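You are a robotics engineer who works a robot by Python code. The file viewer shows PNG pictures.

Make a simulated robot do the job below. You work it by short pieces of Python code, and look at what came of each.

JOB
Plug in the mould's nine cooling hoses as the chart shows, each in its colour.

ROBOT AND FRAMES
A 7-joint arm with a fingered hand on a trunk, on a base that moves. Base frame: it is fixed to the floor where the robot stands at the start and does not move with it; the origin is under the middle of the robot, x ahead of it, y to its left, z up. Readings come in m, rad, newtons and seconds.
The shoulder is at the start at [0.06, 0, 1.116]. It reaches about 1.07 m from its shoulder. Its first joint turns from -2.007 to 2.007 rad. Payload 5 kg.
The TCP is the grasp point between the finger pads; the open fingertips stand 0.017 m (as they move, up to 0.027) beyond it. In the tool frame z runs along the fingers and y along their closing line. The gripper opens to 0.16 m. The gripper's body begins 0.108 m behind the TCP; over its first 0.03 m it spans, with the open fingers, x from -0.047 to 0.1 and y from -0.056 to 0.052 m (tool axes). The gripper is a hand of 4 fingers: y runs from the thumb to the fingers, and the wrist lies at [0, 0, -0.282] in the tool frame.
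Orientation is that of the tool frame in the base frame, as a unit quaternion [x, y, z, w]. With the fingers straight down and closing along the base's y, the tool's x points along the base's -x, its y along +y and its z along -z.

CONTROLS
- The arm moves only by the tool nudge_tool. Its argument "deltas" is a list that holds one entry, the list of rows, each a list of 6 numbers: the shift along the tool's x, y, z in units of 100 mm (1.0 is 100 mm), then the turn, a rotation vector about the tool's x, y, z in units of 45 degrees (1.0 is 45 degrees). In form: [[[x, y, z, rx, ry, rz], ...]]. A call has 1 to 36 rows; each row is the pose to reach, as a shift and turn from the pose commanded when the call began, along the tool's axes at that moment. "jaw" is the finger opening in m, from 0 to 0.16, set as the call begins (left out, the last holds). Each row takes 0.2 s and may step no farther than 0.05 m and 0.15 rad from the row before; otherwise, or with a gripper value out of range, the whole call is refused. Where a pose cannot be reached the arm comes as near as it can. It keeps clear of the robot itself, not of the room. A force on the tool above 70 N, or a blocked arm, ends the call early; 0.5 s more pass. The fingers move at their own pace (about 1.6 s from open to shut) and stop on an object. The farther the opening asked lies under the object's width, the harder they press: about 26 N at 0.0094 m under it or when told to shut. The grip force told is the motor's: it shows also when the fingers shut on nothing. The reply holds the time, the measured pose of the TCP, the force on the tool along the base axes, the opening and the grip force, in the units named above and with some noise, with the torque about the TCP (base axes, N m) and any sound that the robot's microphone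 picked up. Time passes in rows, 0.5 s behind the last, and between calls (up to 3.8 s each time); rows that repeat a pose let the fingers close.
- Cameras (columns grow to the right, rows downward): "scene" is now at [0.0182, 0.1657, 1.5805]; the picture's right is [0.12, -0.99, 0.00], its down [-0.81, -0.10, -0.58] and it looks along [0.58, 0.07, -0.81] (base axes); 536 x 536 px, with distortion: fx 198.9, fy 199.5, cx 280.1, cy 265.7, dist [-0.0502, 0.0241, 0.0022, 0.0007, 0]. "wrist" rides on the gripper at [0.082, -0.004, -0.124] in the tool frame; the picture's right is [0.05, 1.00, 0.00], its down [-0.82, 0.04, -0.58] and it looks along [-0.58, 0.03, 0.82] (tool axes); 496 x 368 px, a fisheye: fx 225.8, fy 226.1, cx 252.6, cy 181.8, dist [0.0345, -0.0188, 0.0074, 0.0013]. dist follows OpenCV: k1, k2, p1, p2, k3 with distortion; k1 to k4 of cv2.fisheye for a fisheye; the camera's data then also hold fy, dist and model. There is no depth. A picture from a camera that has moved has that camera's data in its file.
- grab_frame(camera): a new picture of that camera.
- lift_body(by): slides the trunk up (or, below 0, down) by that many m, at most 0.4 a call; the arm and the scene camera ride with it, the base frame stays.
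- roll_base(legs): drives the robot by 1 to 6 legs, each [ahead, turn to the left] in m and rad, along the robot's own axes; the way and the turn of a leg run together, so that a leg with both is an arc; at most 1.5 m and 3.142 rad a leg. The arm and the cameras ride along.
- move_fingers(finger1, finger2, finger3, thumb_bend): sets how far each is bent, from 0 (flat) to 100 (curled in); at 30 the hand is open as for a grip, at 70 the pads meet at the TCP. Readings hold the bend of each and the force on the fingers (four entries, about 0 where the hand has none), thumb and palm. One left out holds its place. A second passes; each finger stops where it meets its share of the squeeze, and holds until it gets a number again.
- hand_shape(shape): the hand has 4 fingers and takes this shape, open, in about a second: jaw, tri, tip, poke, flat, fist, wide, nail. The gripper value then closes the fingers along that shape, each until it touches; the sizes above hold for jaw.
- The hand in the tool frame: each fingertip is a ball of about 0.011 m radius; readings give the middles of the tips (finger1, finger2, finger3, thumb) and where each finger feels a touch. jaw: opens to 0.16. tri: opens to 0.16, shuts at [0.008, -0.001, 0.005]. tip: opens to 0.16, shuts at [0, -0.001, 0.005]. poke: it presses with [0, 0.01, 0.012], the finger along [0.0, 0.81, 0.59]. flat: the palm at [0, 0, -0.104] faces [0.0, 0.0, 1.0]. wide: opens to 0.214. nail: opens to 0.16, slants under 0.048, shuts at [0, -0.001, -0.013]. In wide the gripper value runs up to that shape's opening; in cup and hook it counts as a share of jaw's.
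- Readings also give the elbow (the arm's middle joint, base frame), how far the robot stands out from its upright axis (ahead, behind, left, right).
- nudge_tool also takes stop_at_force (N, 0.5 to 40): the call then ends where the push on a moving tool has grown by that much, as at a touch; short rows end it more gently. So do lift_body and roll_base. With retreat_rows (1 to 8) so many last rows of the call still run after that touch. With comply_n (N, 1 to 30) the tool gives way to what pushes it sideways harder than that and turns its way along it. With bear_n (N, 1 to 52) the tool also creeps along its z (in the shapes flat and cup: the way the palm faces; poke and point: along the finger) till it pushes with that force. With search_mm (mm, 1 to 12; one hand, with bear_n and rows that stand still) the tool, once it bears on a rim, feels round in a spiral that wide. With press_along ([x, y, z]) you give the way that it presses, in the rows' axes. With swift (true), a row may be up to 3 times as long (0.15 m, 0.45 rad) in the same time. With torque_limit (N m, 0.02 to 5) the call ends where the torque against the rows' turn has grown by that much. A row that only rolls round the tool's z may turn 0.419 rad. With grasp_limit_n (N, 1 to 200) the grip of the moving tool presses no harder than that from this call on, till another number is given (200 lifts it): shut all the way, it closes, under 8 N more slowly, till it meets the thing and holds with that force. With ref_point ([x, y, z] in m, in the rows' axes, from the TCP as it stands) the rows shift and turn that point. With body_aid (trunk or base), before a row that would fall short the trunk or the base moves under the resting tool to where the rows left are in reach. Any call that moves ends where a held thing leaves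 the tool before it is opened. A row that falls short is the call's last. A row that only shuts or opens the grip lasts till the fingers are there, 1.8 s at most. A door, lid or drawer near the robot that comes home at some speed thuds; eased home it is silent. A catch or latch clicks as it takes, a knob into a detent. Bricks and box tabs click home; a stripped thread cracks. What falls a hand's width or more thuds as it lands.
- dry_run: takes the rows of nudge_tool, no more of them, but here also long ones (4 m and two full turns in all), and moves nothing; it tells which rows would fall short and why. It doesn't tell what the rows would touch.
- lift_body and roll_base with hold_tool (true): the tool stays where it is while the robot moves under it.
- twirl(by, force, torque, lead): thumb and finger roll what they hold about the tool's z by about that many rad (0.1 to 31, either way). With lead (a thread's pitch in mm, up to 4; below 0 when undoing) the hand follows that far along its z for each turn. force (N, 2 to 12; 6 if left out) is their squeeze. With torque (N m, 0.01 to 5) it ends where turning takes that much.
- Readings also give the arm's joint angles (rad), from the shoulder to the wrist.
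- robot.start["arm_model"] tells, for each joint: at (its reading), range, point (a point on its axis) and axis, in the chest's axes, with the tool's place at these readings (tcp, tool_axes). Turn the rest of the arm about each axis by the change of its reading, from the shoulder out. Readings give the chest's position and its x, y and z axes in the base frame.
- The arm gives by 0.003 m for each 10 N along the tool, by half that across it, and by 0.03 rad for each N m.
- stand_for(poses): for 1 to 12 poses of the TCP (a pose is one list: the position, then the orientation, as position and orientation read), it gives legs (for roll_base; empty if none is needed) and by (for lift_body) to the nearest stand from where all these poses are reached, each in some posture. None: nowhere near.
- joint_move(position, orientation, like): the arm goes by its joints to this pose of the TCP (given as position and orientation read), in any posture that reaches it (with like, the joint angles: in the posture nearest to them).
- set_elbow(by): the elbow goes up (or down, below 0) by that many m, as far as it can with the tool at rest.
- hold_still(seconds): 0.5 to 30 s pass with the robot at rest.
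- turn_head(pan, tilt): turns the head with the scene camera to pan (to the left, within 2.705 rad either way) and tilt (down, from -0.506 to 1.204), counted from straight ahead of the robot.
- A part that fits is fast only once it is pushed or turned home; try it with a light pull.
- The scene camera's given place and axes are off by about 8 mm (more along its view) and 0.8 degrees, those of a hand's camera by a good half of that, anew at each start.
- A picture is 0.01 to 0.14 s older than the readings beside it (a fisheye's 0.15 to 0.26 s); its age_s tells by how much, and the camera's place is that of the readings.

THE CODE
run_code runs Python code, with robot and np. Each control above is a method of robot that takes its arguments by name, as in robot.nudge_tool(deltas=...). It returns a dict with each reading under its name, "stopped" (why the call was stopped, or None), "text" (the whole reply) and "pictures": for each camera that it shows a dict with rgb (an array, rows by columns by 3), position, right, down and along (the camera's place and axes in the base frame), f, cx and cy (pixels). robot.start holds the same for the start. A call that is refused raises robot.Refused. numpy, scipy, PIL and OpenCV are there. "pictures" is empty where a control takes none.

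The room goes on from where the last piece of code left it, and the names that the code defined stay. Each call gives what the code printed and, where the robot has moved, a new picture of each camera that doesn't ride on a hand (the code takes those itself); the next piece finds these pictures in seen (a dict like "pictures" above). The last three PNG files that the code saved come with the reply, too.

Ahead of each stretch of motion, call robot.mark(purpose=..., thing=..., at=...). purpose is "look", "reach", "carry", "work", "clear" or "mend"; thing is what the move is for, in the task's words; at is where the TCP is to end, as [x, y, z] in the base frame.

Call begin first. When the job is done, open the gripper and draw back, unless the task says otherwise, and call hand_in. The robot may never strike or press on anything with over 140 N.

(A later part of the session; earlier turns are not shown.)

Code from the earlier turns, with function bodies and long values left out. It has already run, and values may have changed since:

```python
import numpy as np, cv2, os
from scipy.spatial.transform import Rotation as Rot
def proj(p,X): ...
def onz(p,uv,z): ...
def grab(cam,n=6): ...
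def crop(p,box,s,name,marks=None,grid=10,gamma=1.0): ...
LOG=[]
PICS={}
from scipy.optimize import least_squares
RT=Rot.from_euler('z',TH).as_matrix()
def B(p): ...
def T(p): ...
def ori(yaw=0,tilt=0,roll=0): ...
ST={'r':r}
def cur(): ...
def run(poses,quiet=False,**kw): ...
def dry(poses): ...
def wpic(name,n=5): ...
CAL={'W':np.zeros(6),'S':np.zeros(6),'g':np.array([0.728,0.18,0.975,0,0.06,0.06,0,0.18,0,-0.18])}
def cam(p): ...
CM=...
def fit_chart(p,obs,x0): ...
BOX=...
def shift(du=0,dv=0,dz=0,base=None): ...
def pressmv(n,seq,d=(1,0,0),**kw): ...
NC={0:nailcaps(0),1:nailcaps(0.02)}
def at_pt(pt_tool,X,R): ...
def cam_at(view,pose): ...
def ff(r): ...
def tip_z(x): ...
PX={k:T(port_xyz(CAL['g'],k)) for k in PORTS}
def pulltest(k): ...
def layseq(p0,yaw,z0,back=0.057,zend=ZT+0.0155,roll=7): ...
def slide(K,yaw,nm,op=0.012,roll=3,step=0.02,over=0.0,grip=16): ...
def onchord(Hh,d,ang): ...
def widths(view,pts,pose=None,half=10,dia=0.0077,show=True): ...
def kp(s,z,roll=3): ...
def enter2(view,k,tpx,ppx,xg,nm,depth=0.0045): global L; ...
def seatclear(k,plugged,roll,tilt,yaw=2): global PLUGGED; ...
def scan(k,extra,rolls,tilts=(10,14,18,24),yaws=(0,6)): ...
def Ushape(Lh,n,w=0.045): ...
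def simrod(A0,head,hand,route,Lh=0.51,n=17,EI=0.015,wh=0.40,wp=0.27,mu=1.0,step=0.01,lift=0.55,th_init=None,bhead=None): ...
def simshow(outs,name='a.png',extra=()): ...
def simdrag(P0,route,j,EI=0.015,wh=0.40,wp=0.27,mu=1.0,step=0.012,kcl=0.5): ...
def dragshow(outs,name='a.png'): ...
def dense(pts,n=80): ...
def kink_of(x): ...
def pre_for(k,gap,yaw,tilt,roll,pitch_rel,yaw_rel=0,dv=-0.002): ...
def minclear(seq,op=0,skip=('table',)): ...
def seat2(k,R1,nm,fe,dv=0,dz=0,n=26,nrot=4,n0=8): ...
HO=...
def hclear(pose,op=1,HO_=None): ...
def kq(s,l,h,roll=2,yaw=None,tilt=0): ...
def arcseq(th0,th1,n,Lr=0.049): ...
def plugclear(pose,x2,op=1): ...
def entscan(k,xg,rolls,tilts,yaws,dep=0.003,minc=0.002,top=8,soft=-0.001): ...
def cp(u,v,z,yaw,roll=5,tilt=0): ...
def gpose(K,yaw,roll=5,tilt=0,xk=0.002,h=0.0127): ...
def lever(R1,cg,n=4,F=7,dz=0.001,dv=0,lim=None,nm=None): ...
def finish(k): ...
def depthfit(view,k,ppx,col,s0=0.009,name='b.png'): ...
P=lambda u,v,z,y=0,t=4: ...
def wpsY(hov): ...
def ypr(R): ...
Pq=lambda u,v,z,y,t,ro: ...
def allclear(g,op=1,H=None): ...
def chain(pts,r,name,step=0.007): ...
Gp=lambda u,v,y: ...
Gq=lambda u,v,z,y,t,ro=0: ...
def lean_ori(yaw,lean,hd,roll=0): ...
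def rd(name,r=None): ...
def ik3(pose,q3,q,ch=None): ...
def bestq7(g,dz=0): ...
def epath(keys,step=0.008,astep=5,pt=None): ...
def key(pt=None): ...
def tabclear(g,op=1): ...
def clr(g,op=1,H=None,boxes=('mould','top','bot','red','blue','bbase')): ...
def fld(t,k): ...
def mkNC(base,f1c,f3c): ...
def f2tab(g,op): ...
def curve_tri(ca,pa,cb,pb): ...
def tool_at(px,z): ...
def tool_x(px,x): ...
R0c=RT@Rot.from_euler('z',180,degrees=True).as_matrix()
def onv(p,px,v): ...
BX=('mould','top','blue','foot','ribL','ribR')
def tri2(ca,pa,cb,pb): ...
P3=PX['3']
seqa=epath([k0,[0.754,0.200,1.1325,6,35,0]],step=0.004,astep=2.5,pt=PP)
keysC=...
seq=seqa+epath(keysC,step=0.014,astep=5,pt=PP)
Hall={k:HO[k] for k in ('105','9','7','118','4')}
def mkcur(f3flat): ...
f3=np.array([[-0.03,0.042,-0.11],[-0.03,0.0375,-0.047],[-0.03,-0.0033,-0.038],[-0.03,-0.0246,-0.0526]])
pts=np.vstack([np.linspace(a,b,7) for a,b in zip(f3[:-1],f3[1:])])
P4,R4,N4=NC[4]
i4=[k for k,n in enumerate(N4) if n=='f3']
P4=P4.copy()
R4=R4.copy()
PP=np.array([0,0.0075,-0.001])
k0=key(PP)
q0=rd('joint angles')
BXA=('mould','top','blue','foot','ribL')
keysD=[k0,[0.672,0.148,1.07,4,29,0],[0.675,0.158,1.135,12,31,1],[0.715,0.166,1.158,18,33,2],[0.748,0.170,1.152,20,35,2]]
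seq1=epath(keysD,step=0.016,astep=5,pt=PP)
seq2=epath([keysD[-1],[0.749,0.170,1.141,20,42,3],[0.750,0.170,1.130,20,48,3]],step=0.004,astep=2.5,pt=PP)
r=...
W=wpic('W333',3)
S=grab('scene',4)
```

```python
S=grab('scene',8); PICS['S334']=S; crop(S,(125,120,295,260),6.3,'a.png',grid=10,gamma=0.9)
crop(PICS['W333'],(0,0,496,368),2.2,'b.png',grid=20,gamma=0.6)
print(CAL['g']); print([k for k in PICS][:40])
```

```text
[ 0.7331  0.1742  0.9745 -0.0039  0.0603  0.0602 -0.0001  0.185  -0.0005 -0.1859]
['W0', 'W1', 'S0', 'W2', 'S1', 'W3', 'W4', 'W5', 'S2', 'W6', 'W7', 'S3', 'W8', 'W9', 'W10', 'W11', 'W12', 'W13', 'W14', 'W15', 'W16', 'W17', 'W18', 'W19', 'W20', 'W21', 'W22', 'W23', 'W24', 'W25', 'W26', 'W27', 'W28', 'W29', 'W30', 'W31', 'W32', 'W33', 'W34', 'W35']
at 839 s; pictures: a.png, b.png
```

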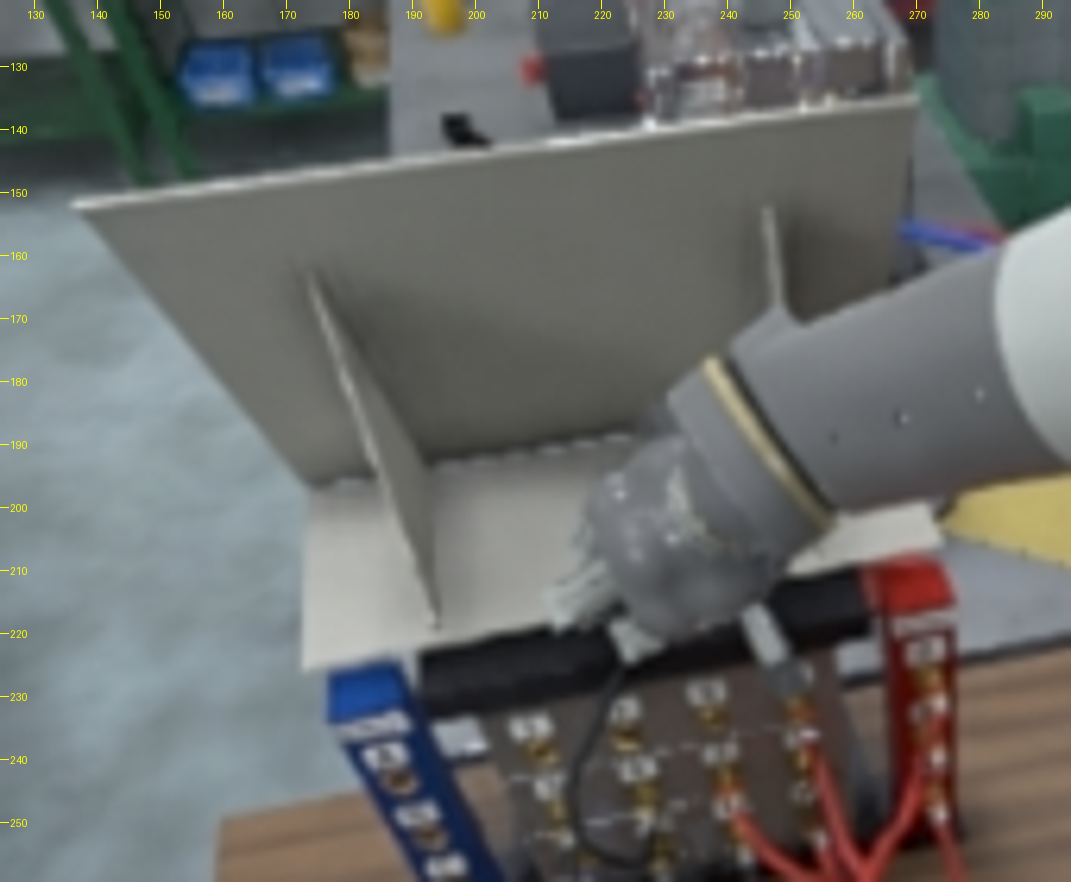

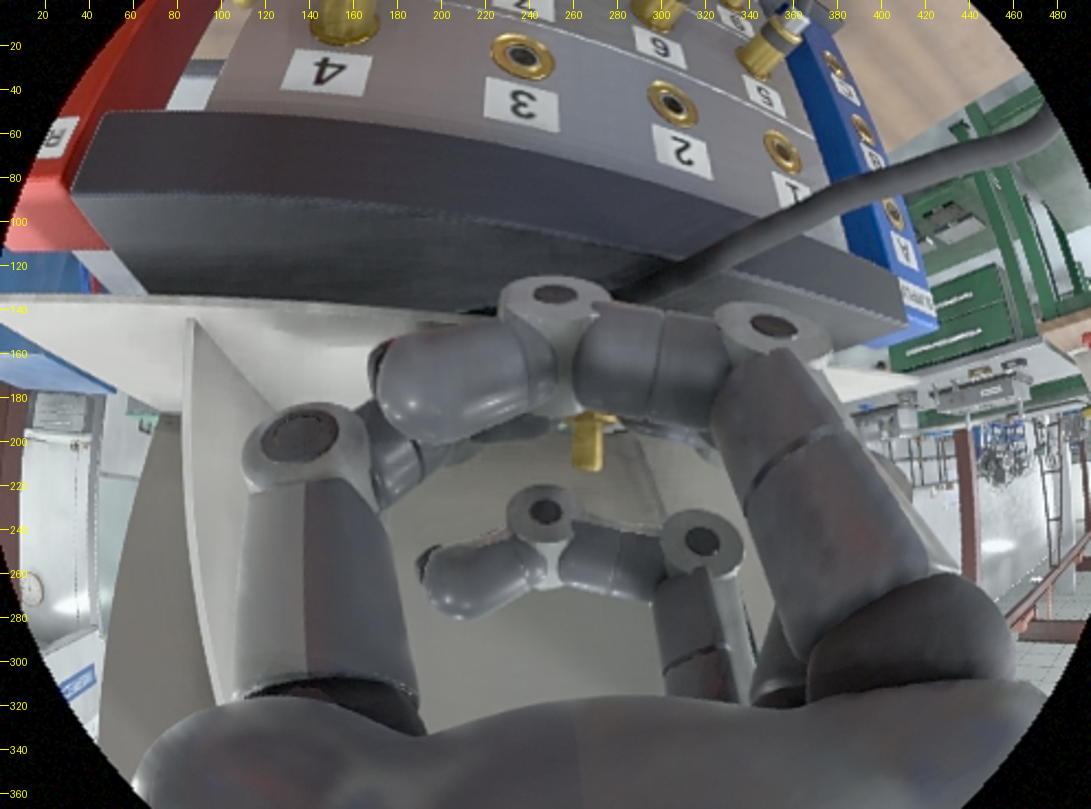

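```python
Sc=cam(PICS['S334'])
obs={'TR':(136.2,152),'TL':(269.5,135.3),'BR':(173.2,196.3),'FR':(172.6,225.3),'FL':(274,206)}
pc,Rcx,e=fit_chart(Sc,obs,np.r_[B([0.80,0.175,1.385]),Rot.from_matrix(R0c).as_rotvec()]); print(T(pc),e.round(1))
for k in CM: print(k,T(pc+Rcx@np.array(CM[k])))
for nm in ('S0','S1'):
    print(nm,T(PICS[nm]['position']))
crop(PICS['S0'],(150,150,320,270),6,'a.png',grid=10,gamma=0.7)
cw=cam_at('W333',cur())
print('top plate front-right top corner',tri2(cw,(32,87),Sc,(263.5,215)), 'front-left',tri2(cw,(396,123),Sc,(191.5,228.5)))
for z in (1.110,1.114,1.118): print(z,[T(onz(cw,np.array(px,float),z))[:2].round(4).tolist() for px in [(32,87),(130,89),(210,98),(300,116),(396,123)]])
```

```text
[0.8091 0.1788 1.3836] [ 0.   0.1  0.2  0.   0.1  0.1 -0.2 -0.2 -0.  -0.1]
TL [ 0.8092 -0.0332  1.3841]
TR [0.809  0.3908 1.383 ]
BL [ 0.9615 -0.0338  1.1213]
BR [0.9613 0.3902 1.1202]
FL [ 0.7675 -0.0339  1.1191]
FR [0.7673 0.3901 1.1179]
S0 [0.0815 0.1454 1.5805]
S1 [0.0816 0.1455 1.8194]
top plate front-right top corner (array([0.7306, 0.0212, 1.108 ]), np.float64(0.0053)) front-left (array([0.7452, 0.323 , 1.0859]), np.float64(0.0226))
1.11 [[0.723, 0.0253], [0.7233, 0.0833], [0.7236, 0.1252], [0.7248, 0.1818], [0.6996, 0.2511]]
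1.114 [[0.7169, 0.0301], [0.7172, 0.0846], [0.7175, 0.124], [0.7186, 0.1772], [0.695, 0.2423]]
1.118 [[0.7108, 0.035], [0.7111, 0.086], [0.7114, 0.1228], [0.7124, 0.1726], [0.6903, 0.2335]]
at 839 s; pictures: a.png
```

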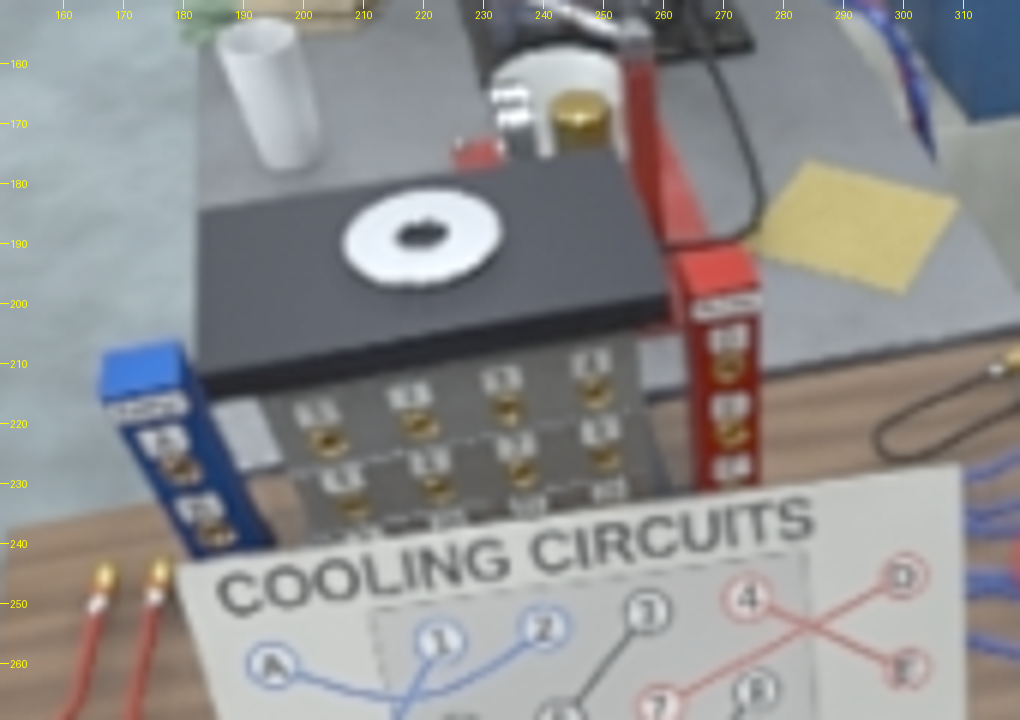

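```python
S0c=cam(PICS['S0'])
print('plate',[T(onz(S0c,np.array(px,float),1.109))[:2].round(3).tolist() for px in [(182.3,211.5),(260.5,198.3),(252,174.5),(182.5,184.5)]])
print('disc',[T(onz(S0c,np.array(px,float),1.117))[:2].round(3).tolist() for px in [(206.5,190),(233,187),(219,181),(220,196.3),(219.5,188.5)]])
c=T(pc); w=np.array([0.424*0.304,0.424*0.194,2*0.5*0.185*0.21]); uu=np.array([c[0]+0.076,c[0]+0.055,c[0]+(-0.03+0.155+0.025)/3]); print('CoG u',(w*uu).sum()/w.sum())
print('foot top heights',[round(float(T(pc+Rcx@np.array(CM[k]))[2]),4) for k in ('FL','FR','BL','BR')])
```

```text
plate [[0.729, 0.321], [0.724, 0.031], [0.899, 0.028], [0.907, 0.32]]
disc [[0.825, 0.225], [0.816, 0.121], [0.875, 0.171], [0.768, 0.178], [0.82, 0.175]]
CoG u 0.8741587576343852
foot top heights [1.1191, 1.1179, 1.1213, 1.1202]
at 839 s; pictures: none, as the robot has not moved
```

```python
BOX['foot']=([0.767,-0.035,1.115],[0.965,0.39,1.121]); BOX['ribL']=([0.78,0.301,1.118],[0.96,0.307,1.33]); BOX['ribR']=([0.78,0.046,1.118],[0.96,0.052,1.33]); BOX['chart']=([0.77,-0.04,1.115],[0.96,0.39,1.39])
BOX['top']=([0.7245,0.025,1.085],[0.9,0.324,1.109])
seq=[shift(-0.0012*f,-0.0004*f,-0.009*f) for f in (0.2,0.4,0.6,0.8,1.0)]
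print(clr(seq[-1],7,None,boxes=BX))
robot.mark(purpose='work',thing='free plug of the black hose 6-3: slide the pinch toward its tail',at=[float(x) for x in seq[-1][0]])
r=run(seq,stop_at_force=22); ff(r); print(r['fingertips'],T(cur()[0]+cur()[1]@PP),ypr(cur()[1]))
W=wpic('W335',3); crop(W,(200,95,345,255),6,'a.png',grid=5,gamma=0.7)
```

```text
([('foot', (0.0112, 'th1')), ('top', (0.0191, 'th0'))], {}, 0.2767)
t 840.9 uvz [0.7509 0.1621 1.1339] F(uvz) [-3.   0.4  4.9] Tq [ 0.04 -0.02  0.04] gap 0.0388 grip 13.6 stop None
   q [-0.127, 0.483, 0.602, 1.812, -0.607, 0.215, -1.279] elbow [ 0.262 -0.058  1.533] chest z 1.2079
   >> touch: [-, [-0.004, 0.0185, -0.004], -, [-0.0032, 0.0013, -0.0021]]
   >> joints allow a turn about the tool's z of: [5.934, -2.094]
   >> stops so far: 1, the hardest at 97 N
   [-2.982   0.3967  4.9   ] ['finger forces: [0.0, 14.3, 0.1, 0.0, 12.6, 0.0]'] ['touch: [-, [-0.004, 0.0185, -0.004], -, [-0.0032, 0.0013, -0.0021]]'] []
[[0.0292, -0.0245, -0.0533], [0.0007, 0.0251, -0.0108], [-0.0298, -0.0246, -0.0526], [-0.0005, -0.0074, -0.0121]] [0.7477 0.1688 1.135 ] [20.1 43.9  3.2]
at 841 s; pictures: scene, a.png
```

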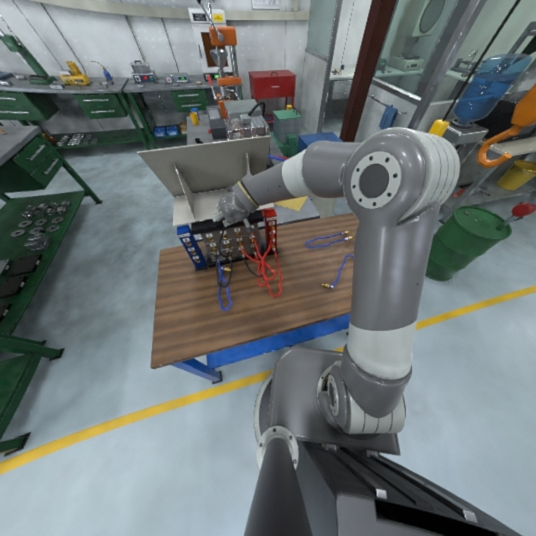

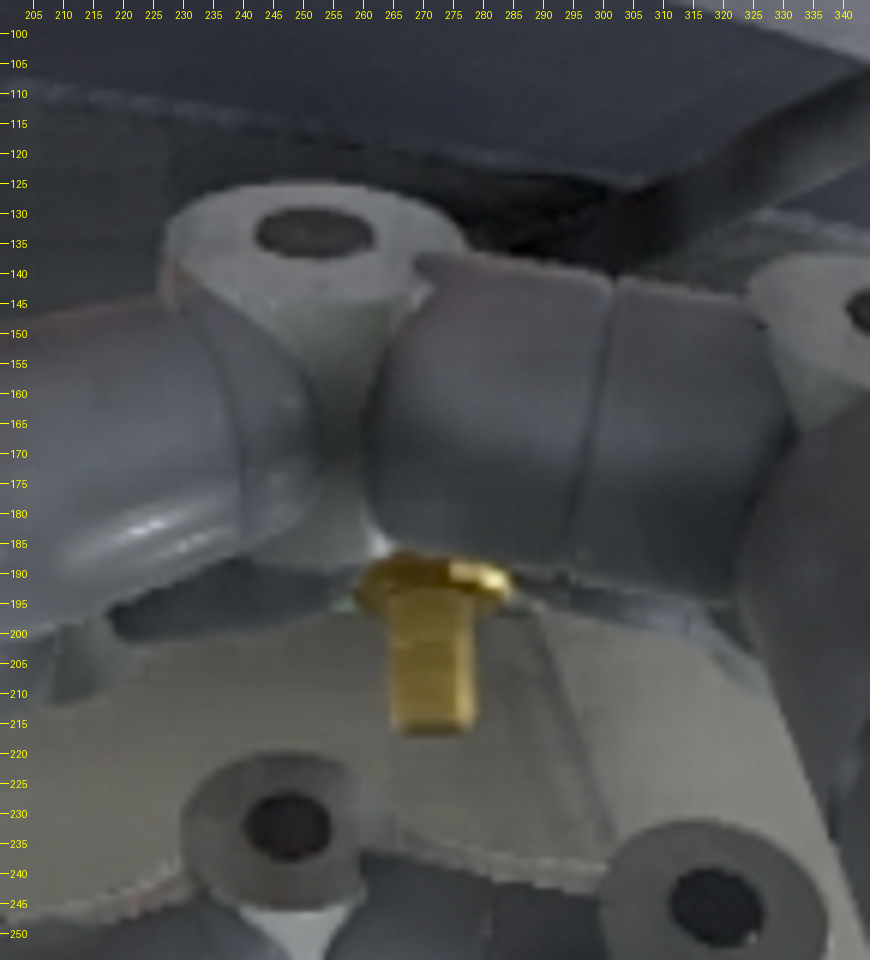

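```python
ST['cmd']=cur(); k0=key(PP); print(np.round(k0,4))
seq=epath([k0,[0.746,0.1688,1.1425,19,44,3],[0.734,0.169,1.144,12,45,1],[0.725,0.169,1.143,4,46,0]],step=0.005,astep=3,pt=PP); print(len(seq))
print(dry(seq)['text'][:100])
robot.mark(purpose='mend',thing='free plug of the black hose 6-3: away from the chart, to the front edge',at=[float(x) for x in seq[-1][0]])
r=run(seq); ff(r); print(r['fingertips'],T(cur()[0]+cur()[1]@PP),ypr(cur()[1]))
W=wpic('W336',3); crop(W,(200,95,345,255),6,'a.png',grid=5,gamma=0.7)
S=grab('scene',6); PICS['S336']=S; crop(S,(165,180,285,260),9,'b.png',grid=10,gamma=0.7)
```

```text
[ 0.7477  0.1688  1.135  20.1    43.9     3.2   ]
9
every row is in reach
fingertips at the last pose, as now bent (base frame): [[0.566, 0.384, 1.154],
t 843.1 uvz [0.727  0.1613 1.1395] F(uvz) [ 0.3 -0.  -1.3] Tq [ 0.01 -0.03 -0.02] gap 0.0392 grip 11.9 stop None
   q [-0.993, 0.372, -0.288, 1.906, -0.855, 0.171, -0.559] elbow [0.209 0.065 1.552] chest z 1.208
   >> touch: [-, [-0.0037, 0.0172, -0.0022], -, [-0.0037, 0.0009, -0.0022]]
   >> joints allow a turn about the tool's z of: [5.585, -2.793]
   >> stops so far: 1, the hardest at 97 N
   [ 0.3152 -0.0252 -1.3   ] ['finger forces: [0.0, 12.3, 0.0, 0.0, 11.9, 0.0]'] ['touch: [-, [-0.0037, 0.0172, -0.0022], -, [-0.0037, 0.0009, -0.0022]]'] []
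[[0.0292, -0.0245, -0.0533], [0.0005, 0.0241, -0.0111], [-0.0298, -0.0246, -0.0526], [-0.0007, -0.0089, -0.0108]] [0.7258 0.1688 1.1402] [ 4.2 46.1 -0.2]
at 843 s; pictures: scene, a.png, b.png
```

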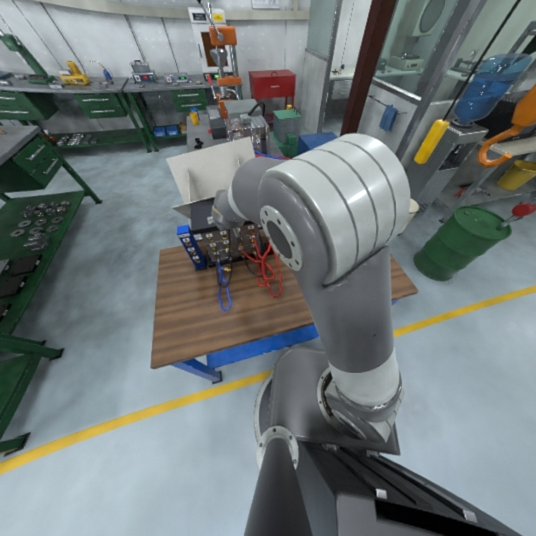

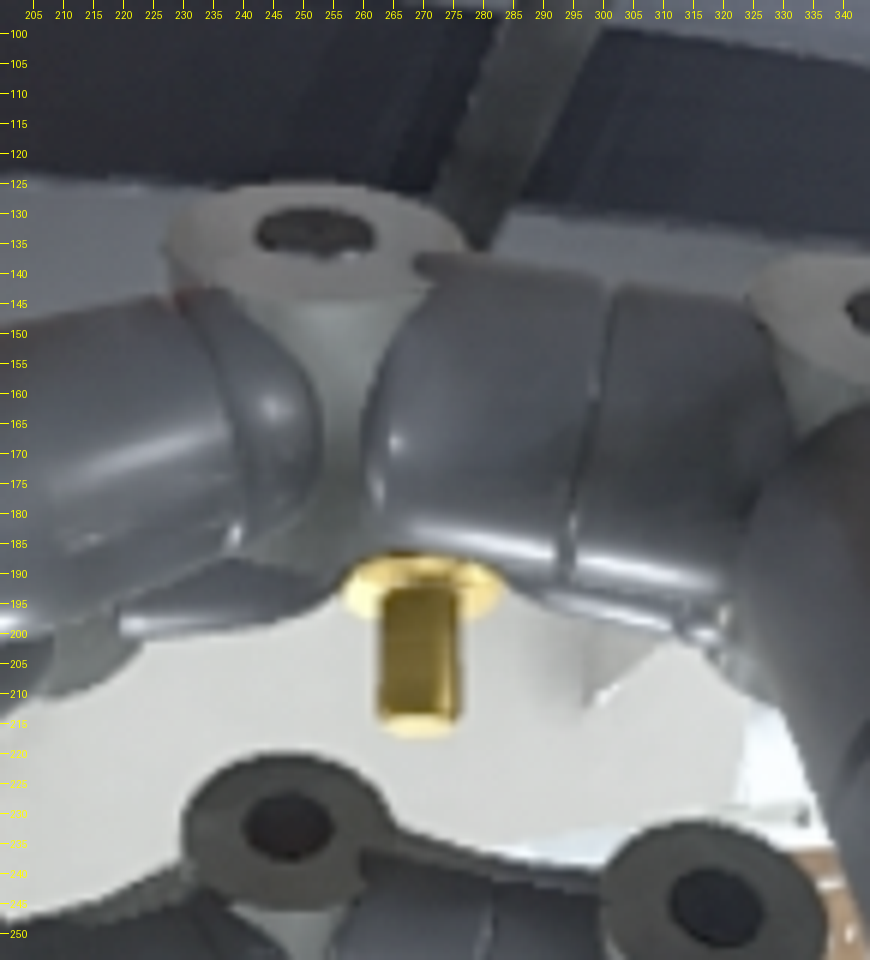

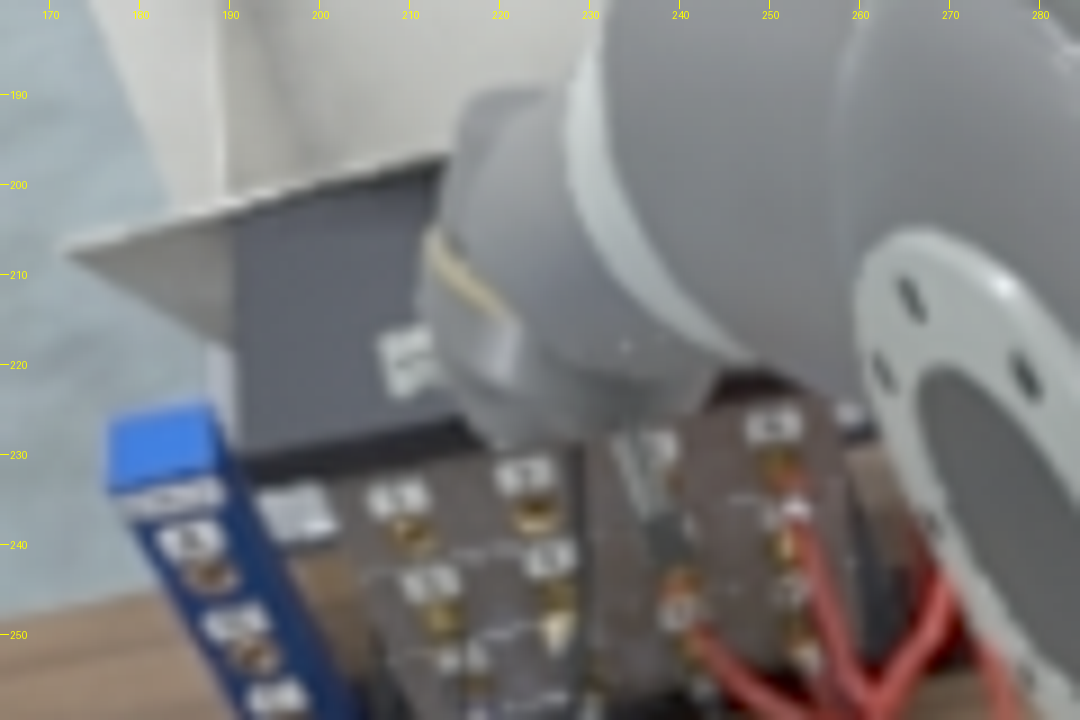

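```python
S=grab('scene',4); PICS['S337']=S; crop(S,(100,90,340,290),4.5,'a.png',grid=10,gamma=0.9)
W=wpic('W337',2); crop(W,(0,0,496,368),2.2,'b.png',grid=20,gamma=0.8)
crop(PICS['S336'],(100,90,340,290),4.5,'c.png',grid=10,gamma=0.9)
print(fld(LOG[-1],'heard'))
```

```text
None
at 843 s; pictures: a.png, b.png, c.png
```

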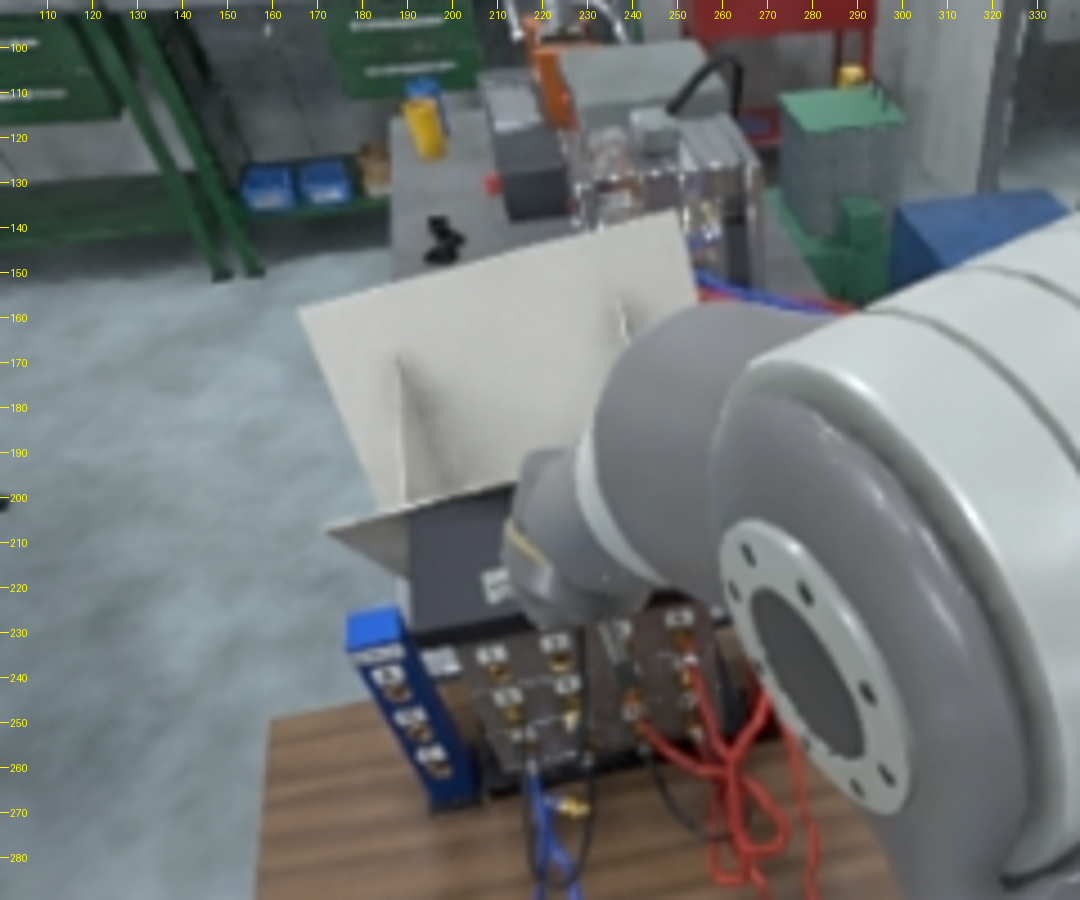

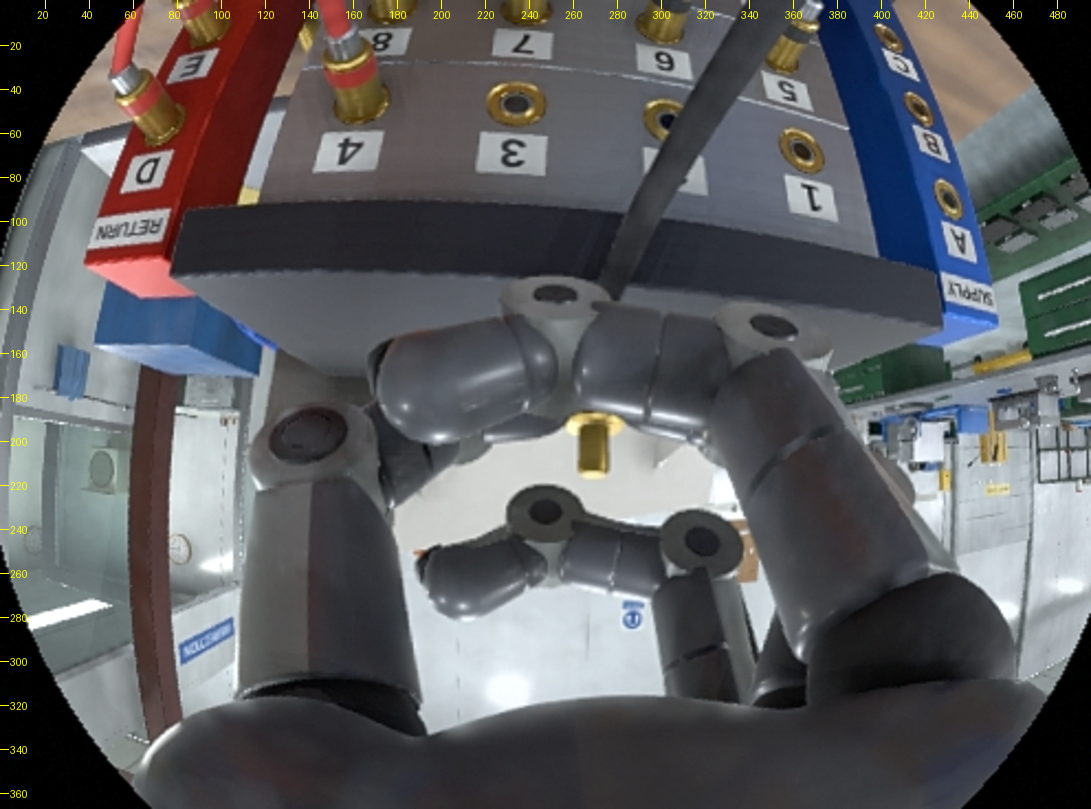

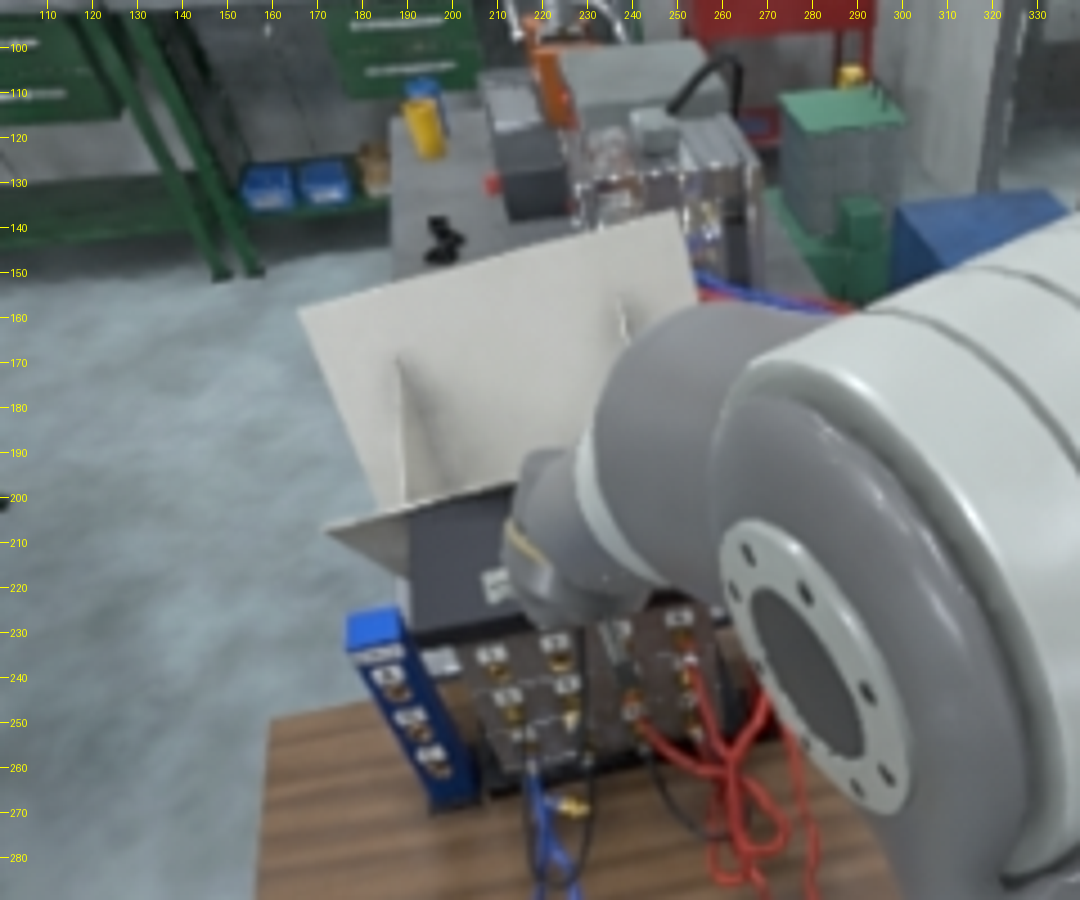

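```python
Sc=cam(PICS['S337'])
CM2=dict(CM); CM2['RTR']=[-0.028,-0.126,-0.056]; CM2['RTL']=[-0.028,0.128,-0.056]
def fit_chart2(p,obs,x0):
    def res(x):
        R=Rot.from_rotvec(x[3:]).as_matrix()
        return np.concatenate([proj(p,x[:3]+R@np.array(CM2[k]))-uv for k,uv in obs.items()])
    s=least_squares(res,x0); return s.x[:3],Rot.from_rotvec(s.x[3:]).as_matrix(),s.fun
obs={'TR':(165.5,158),'TL':(249.3,135.7),'FR':(171.5,207),'RTR':(188,168)}
Rg=Rot.from_rotvec(RT@np.array([0,1.1,0])).as_matrix()@R0c
pc,Rcx,e=fit_chart2(Sc,obs,np.r_[B([1.15,0.17,1.2]),Rot.from_matrix(Rg).as_rotvec()]); print(T(pc),e.round(1))
for k in CM: print(k,T(pc+Rcx@np.array(CM[k])))
r=robot.hold_still(seconds=0.8); ST['r']=r; LOG.append(r['text']); ff(r)
S=grab('scene',4); PICS['S338']=S; crop(S,(60,60,380,340),3.4,'a.png',grid=10,gamma=0.9)
W=wpic('W338',2); crop(W,(0,0,496,368),2.2,'b.png',grid=20,gamma=0.8)
```

```text
[1.1547 0.1938 1.2291] [ 0.2  0.4  0.2  0.1  0.   0.  -0.4 -0.5]
TL [ 1.1337 -0.0142  1.2644]
TR [1.1757 0.4018 1.1938]
BL [ 0.9881 -0.0444  0.9995]
BR [1.0302 0.3715 0.9289]
FL [ 0.8864 -0.0068  1.1604]
FR [0.9285 0.4091 1.0899]
   [ 0.106  -0.2622 -1.2   ] ['finger forces: [0.0, 11.4, 0.0, 0.0, 11.1, 0.0]'] ['touch: [-, [-0.0042, 0.0173, -0.0026], -, [-0.0031, -0.0004, -0.0009]]'] []
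at 844 s; pictures: scene, a.png, b.png
```

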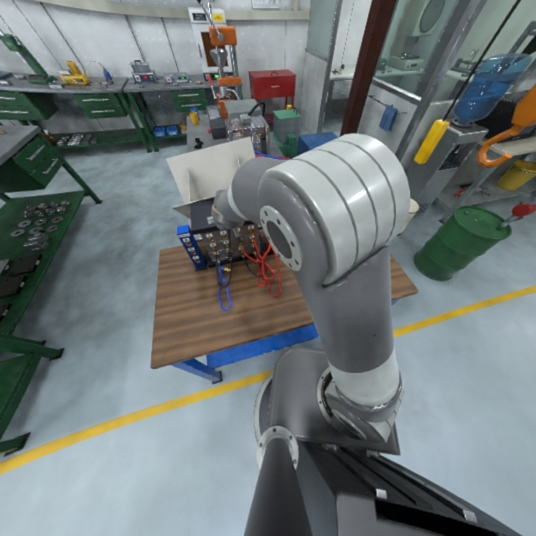

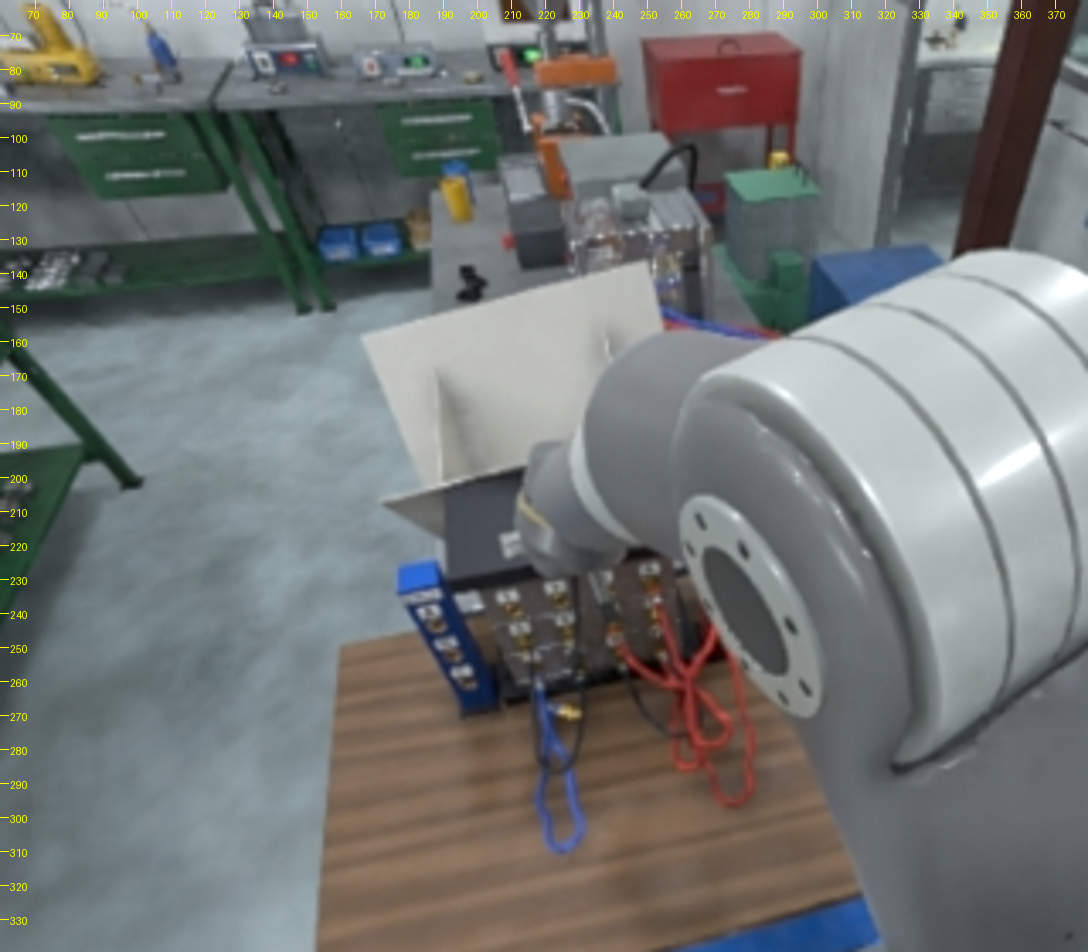

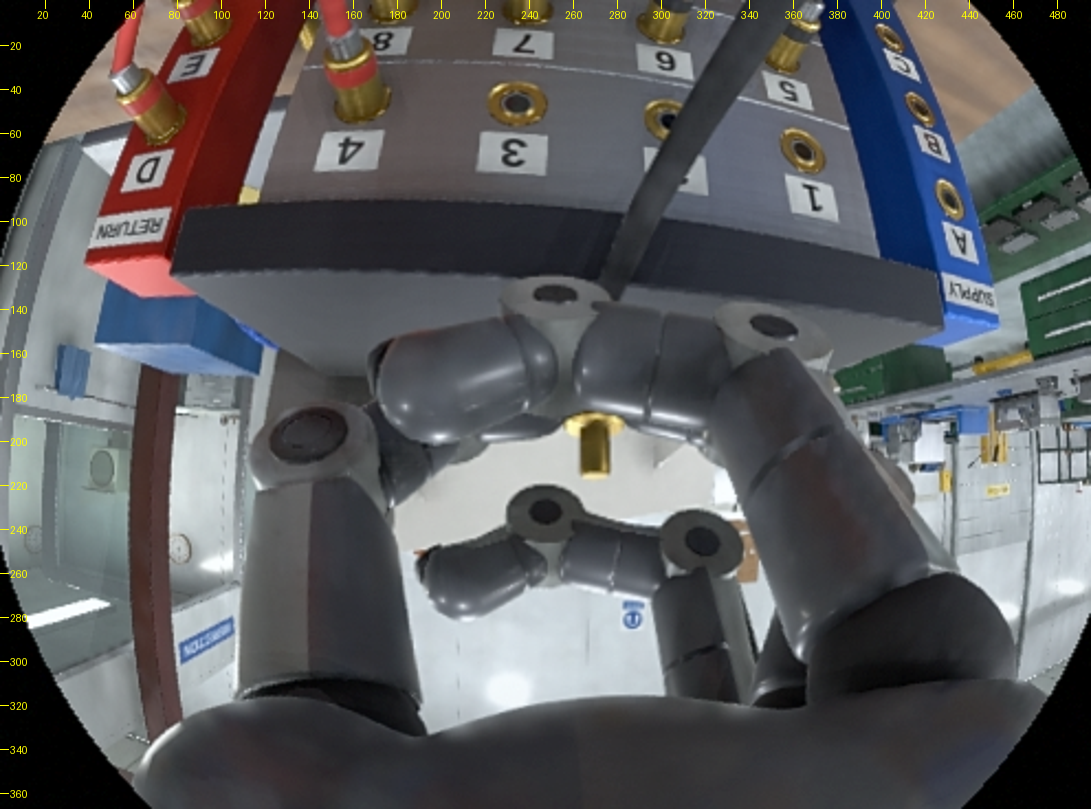

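```python
CHART_FALLEN=(pc,Rcx)
for k in ('foot','ribL','ribR','chart'): BOX[k]=([0.885,-0.04,0.95],[1.18,0.41,1.27])
BOX['disc']=([0.768,0.123,1.109],[0.872,0.227,1.118])
ST['cmd']=cur()
seq=[shift(0,0,-0.002),shift(0,0,-0.003)]+[shift(0.021*f,0,-0.003+0.0045*f*(1-f)-0.0005*f) for f in np.linspace(0.12,1,8)]
robot.mark(purpose='work',thing='free plug of the black hose 6-3: lean it forward on its tail',at=[float(x) for x in seq[-1][0]])
r=pressmv(4,seq,d=(0,0,-1)); ff(r); print(r['fingertips'],T(cur()[0]+cur()[1]@PP),ypr(cur()[1]))
W=wpic('W339',3); crop(W,(200,95,345,255),6,'a.png',grid=5,gamma=0.7)
```

```text
(ended 0.0024 m, 0.000 rad off the last row)
t 846.2 uvz [0.7486 0.1613 1.1337] F(uvz) [-1.5  0.6  2.6] Tq [0.02 0.04 0.01] gap 0.0386 grip 11.7 stop None
   q [-0.929, 0.417, -0.232, 1.848, -0.834, 0.175, -0.595] elbow [0.224 0.065 1.545] chest z 1.208
   >> touch: [-, [-0.0028, 0.0169, -0.0019], -, [-0.002, 0.0, 0.0001]]
   >> joints allow a turn about the tool's z of: [5.585, -2.793]
   >> stops so far: 1, the hardest at 97 N
   [-1.4728  0.6252  2.6   ] ['finger forces: [0.1, 11.7, 0.0, 0.1, 11.8, 0.0]'] ['touch: [-, [-0.0028, 0.0169, -0.0019], -, [-0.002, 0.0, 0.0001]]'] []
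[[0.0292, -0.0245, -0.0533], [0.0005, 0.0241, -0.0111], [-0.0298, -0.0246, -0.0526], [0.0002, -0.0102, -0.0108]] [0.7474 0.1687 1.1344] [ 4.2 46.1 -0.2]
at 846 s; pictures: scene, a.png
```

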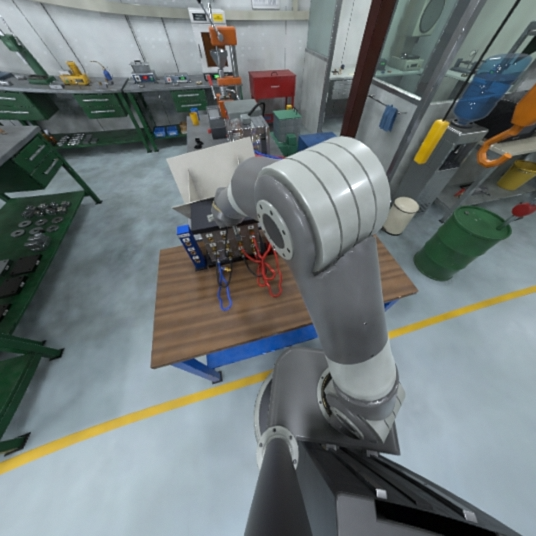

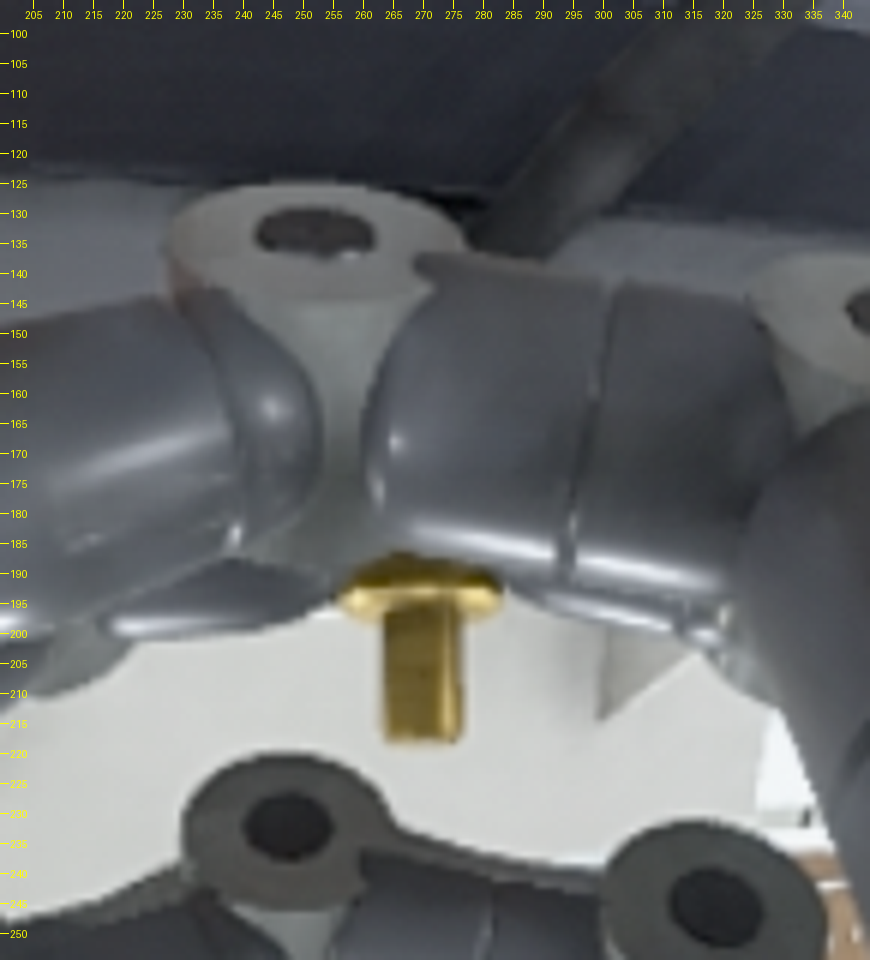

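```python
ST['cmd']=cur()
seq=[shift(0.0265*f,0,0.001*min(1,3*f)-0.001*f) for f in np.linspace(0.125,1,8)]
robot.mark(purpose='work',thing='free plug of the black hose 6-3: lean it forward against the ring',at=[float(x) for x in seq[-1][0]])
r=run(seq,stop_at_force=9); ff(r); print(r['fingertips'],T(cur()[0]+cur()[1]@PP),ypr(cur()[1]))
W=wpic('W340',3); crop(W,(200,95,345,255),6,'a.png',grid=5,gamma=0.7)
```

```text
t 848.3 uvz [0.7729 0.1625 1.1341] F(uvz) [-3.2  1.2  4.5] Tq [ 0.04 -0.02  0.01] gap 0.0381 grip 13.7 stop None
   q [-0.827, 0.468, -0.134, 1.761, -0.801, 0.213, -0.679] elbow [0.248 0.058 1.54 ] chest z 1.2081
   >> touch: [-, [-0.0001, 0.0164, -0.0058], -, [-0.0008, 0.0016, -0.0027]]
   >> joints allow a turn about the tool's z of: [5.585, -2.618]
   >> stops so far: 1, the hardest at 97 N
   [-3.1688  1.2364  4.5   ] ['finger forces: [0.0, 13.9, 0.1, 0.0, 13.3, 0.0]'] ['touch: [-, [-0.0001, 0.0164, -0.0058], -, [-0.0008, 0.0016, -0.0027]]'] []
[[0.0292, -0.0245, -0.0533], [-0.0002, 0.025, -0.011], [-0.0298, -0.0246, -0.0526], [-0.0006, -0.008, -0.0126]] [0.7717 0.1699 1.1348] [ 4.2 45.9 -0.1]
at 848 s; pictures: scene, a.png
```

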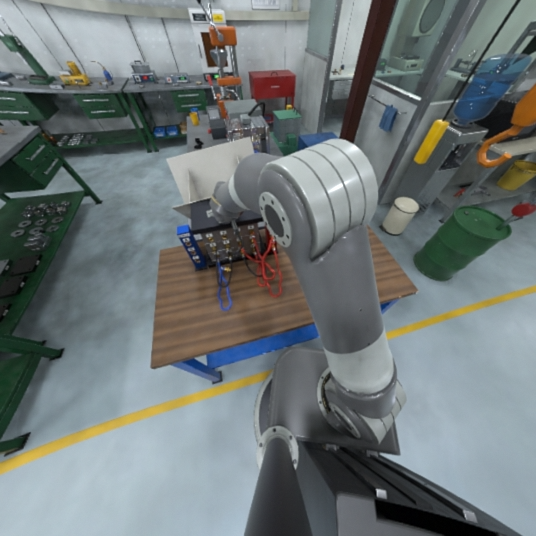

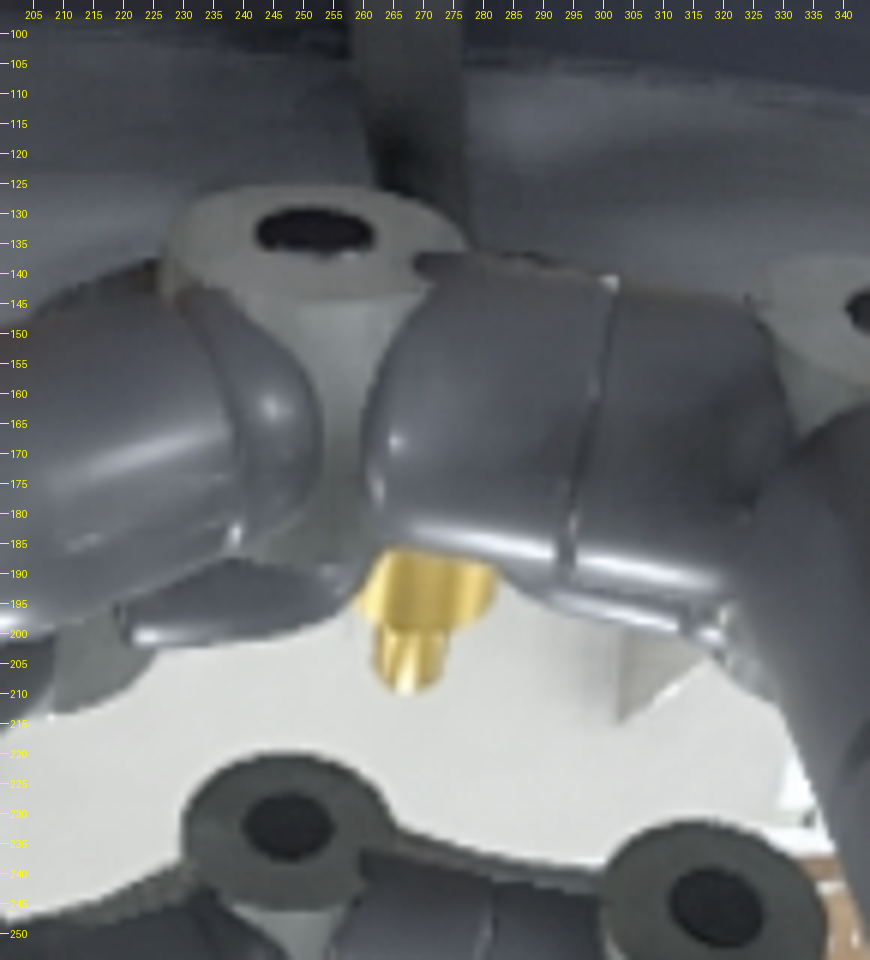

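```python
PP=np.array([0,0.0085,-0.002]); ST['cmd']=cur(); k0=key(PP); print(np.round(k0,4))
BX=('mould','top','blue','red')
for t_,ro,ins in ((27,-10,0.003),(25,-10,0.003),(34,-10,0.010),(32,-10,0.010),(32,-20,0.010)):
    th=np.radians(t_-3) if ins<0.005 else 0
    g=at_pt(PP,P3+np.array([-(0.028*np.cos(th)-ins),-0.002,-0.028*np.sin(th)]),ori(0,t_,ro)); print(t_,ro,ins,clr(g,7,{'4':HO['4']},boxes=BX))
keysE=[k0,[0.775,0.170,1.1325,4,45,0],[0.762,0.169,1.144,4,43,-1],[0.70,0.162,1.146,3,37,-4],[0.662,0.15,1.10,2,31,-7],[0.668,0.143,1.045,1,28,-9],[P3[0]-0.046,P3[1]-0.002,P3[2]-0.013,0,27,-10]]
seq=epath(keysE,step=0.016,astep=5,pt=PP); print(len(seq))
for g in seq[2::2]+seq[-1:]: h,hh,sp=clr(g,7,Hall,boxes=BX); print(h,min(hh.items(),key=lambda kv:kv[1][0]))
print(dry(seq)['text'][:100])
```

```text
[ 0.7709  0.1709  1.1355  4.2    45.9    -0.1   ]
27 -10 0.003 ([('top', (-0.0023, 'f3c')), ('plug4', (0.002, 'th1'))], {'4': (0.0058, 'th1')}, 0.1828)
25 -10 0.003 ([('top', (-0.0039, 'f3c')), ('mould', (0.0019, 'f3c'))], {'4': (0.0067, 'th1')}, 0.1851)
34 -10 0.01 ([('top', (-0.0058, 'f3c')), ('mould', (0.0042, 'f3c'))], {'4': (0.0128, 'th1')}, 0.1889)
32 -10 0.01 ([('top', (-0.0071, 'f3c')), ('mould', (0.0026, 'f3c'))], {'4': (0.0131, 'th1')}, 0.1904)
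32 -20 0.01 ([('top', (-0.007, 'f3c')), ('mould', (0.0026, 'f3c'))], {'4': (0.0202, 'th1')}, 0.1849)
16
[('top', (0.0311, 'f20')), ('mould', (0.0551, 'f20'))] ('4', (0.12, 'th1'))
[('top', (0.0345, 'f20')), ('mould', (0.0607, 'f20'))] ('4', (0.1148, 'th1'))
[('top', (0.0404, 'f20')), ('mould', (0.0646, 'f20'))] ('4', (0.1044, 'th1'))
[('top', (0.0489, 'f20')), ('mould', (0.0659, 'f20'))] ('4', (0.084, 'th1'))
[('top', (0.0453, 'f3c')), ('plug4', (0.0646, 'th1'))] ('4', (0.0578, 'th1'))
[('top', (0.0361, 'f3c')), ('plug4', (0.039, 'th1'))] ('4', (0.0282, 'th1'))
[('plug4', (0.0149, 'th1')), ('top', (0.0218, 'f3c'))] ('4', (0.0071, 'th1'))
[('plug4', (0.0112, 'th1')), ('top', (0.0201, 'f3c'))] ('4', (0.0048, 'th1'))
every row is in reach
fingertips at the last pose, as now bent (base frame): [[0.544, 0.355, 1.055],
at 848 s; pictures: scene
```

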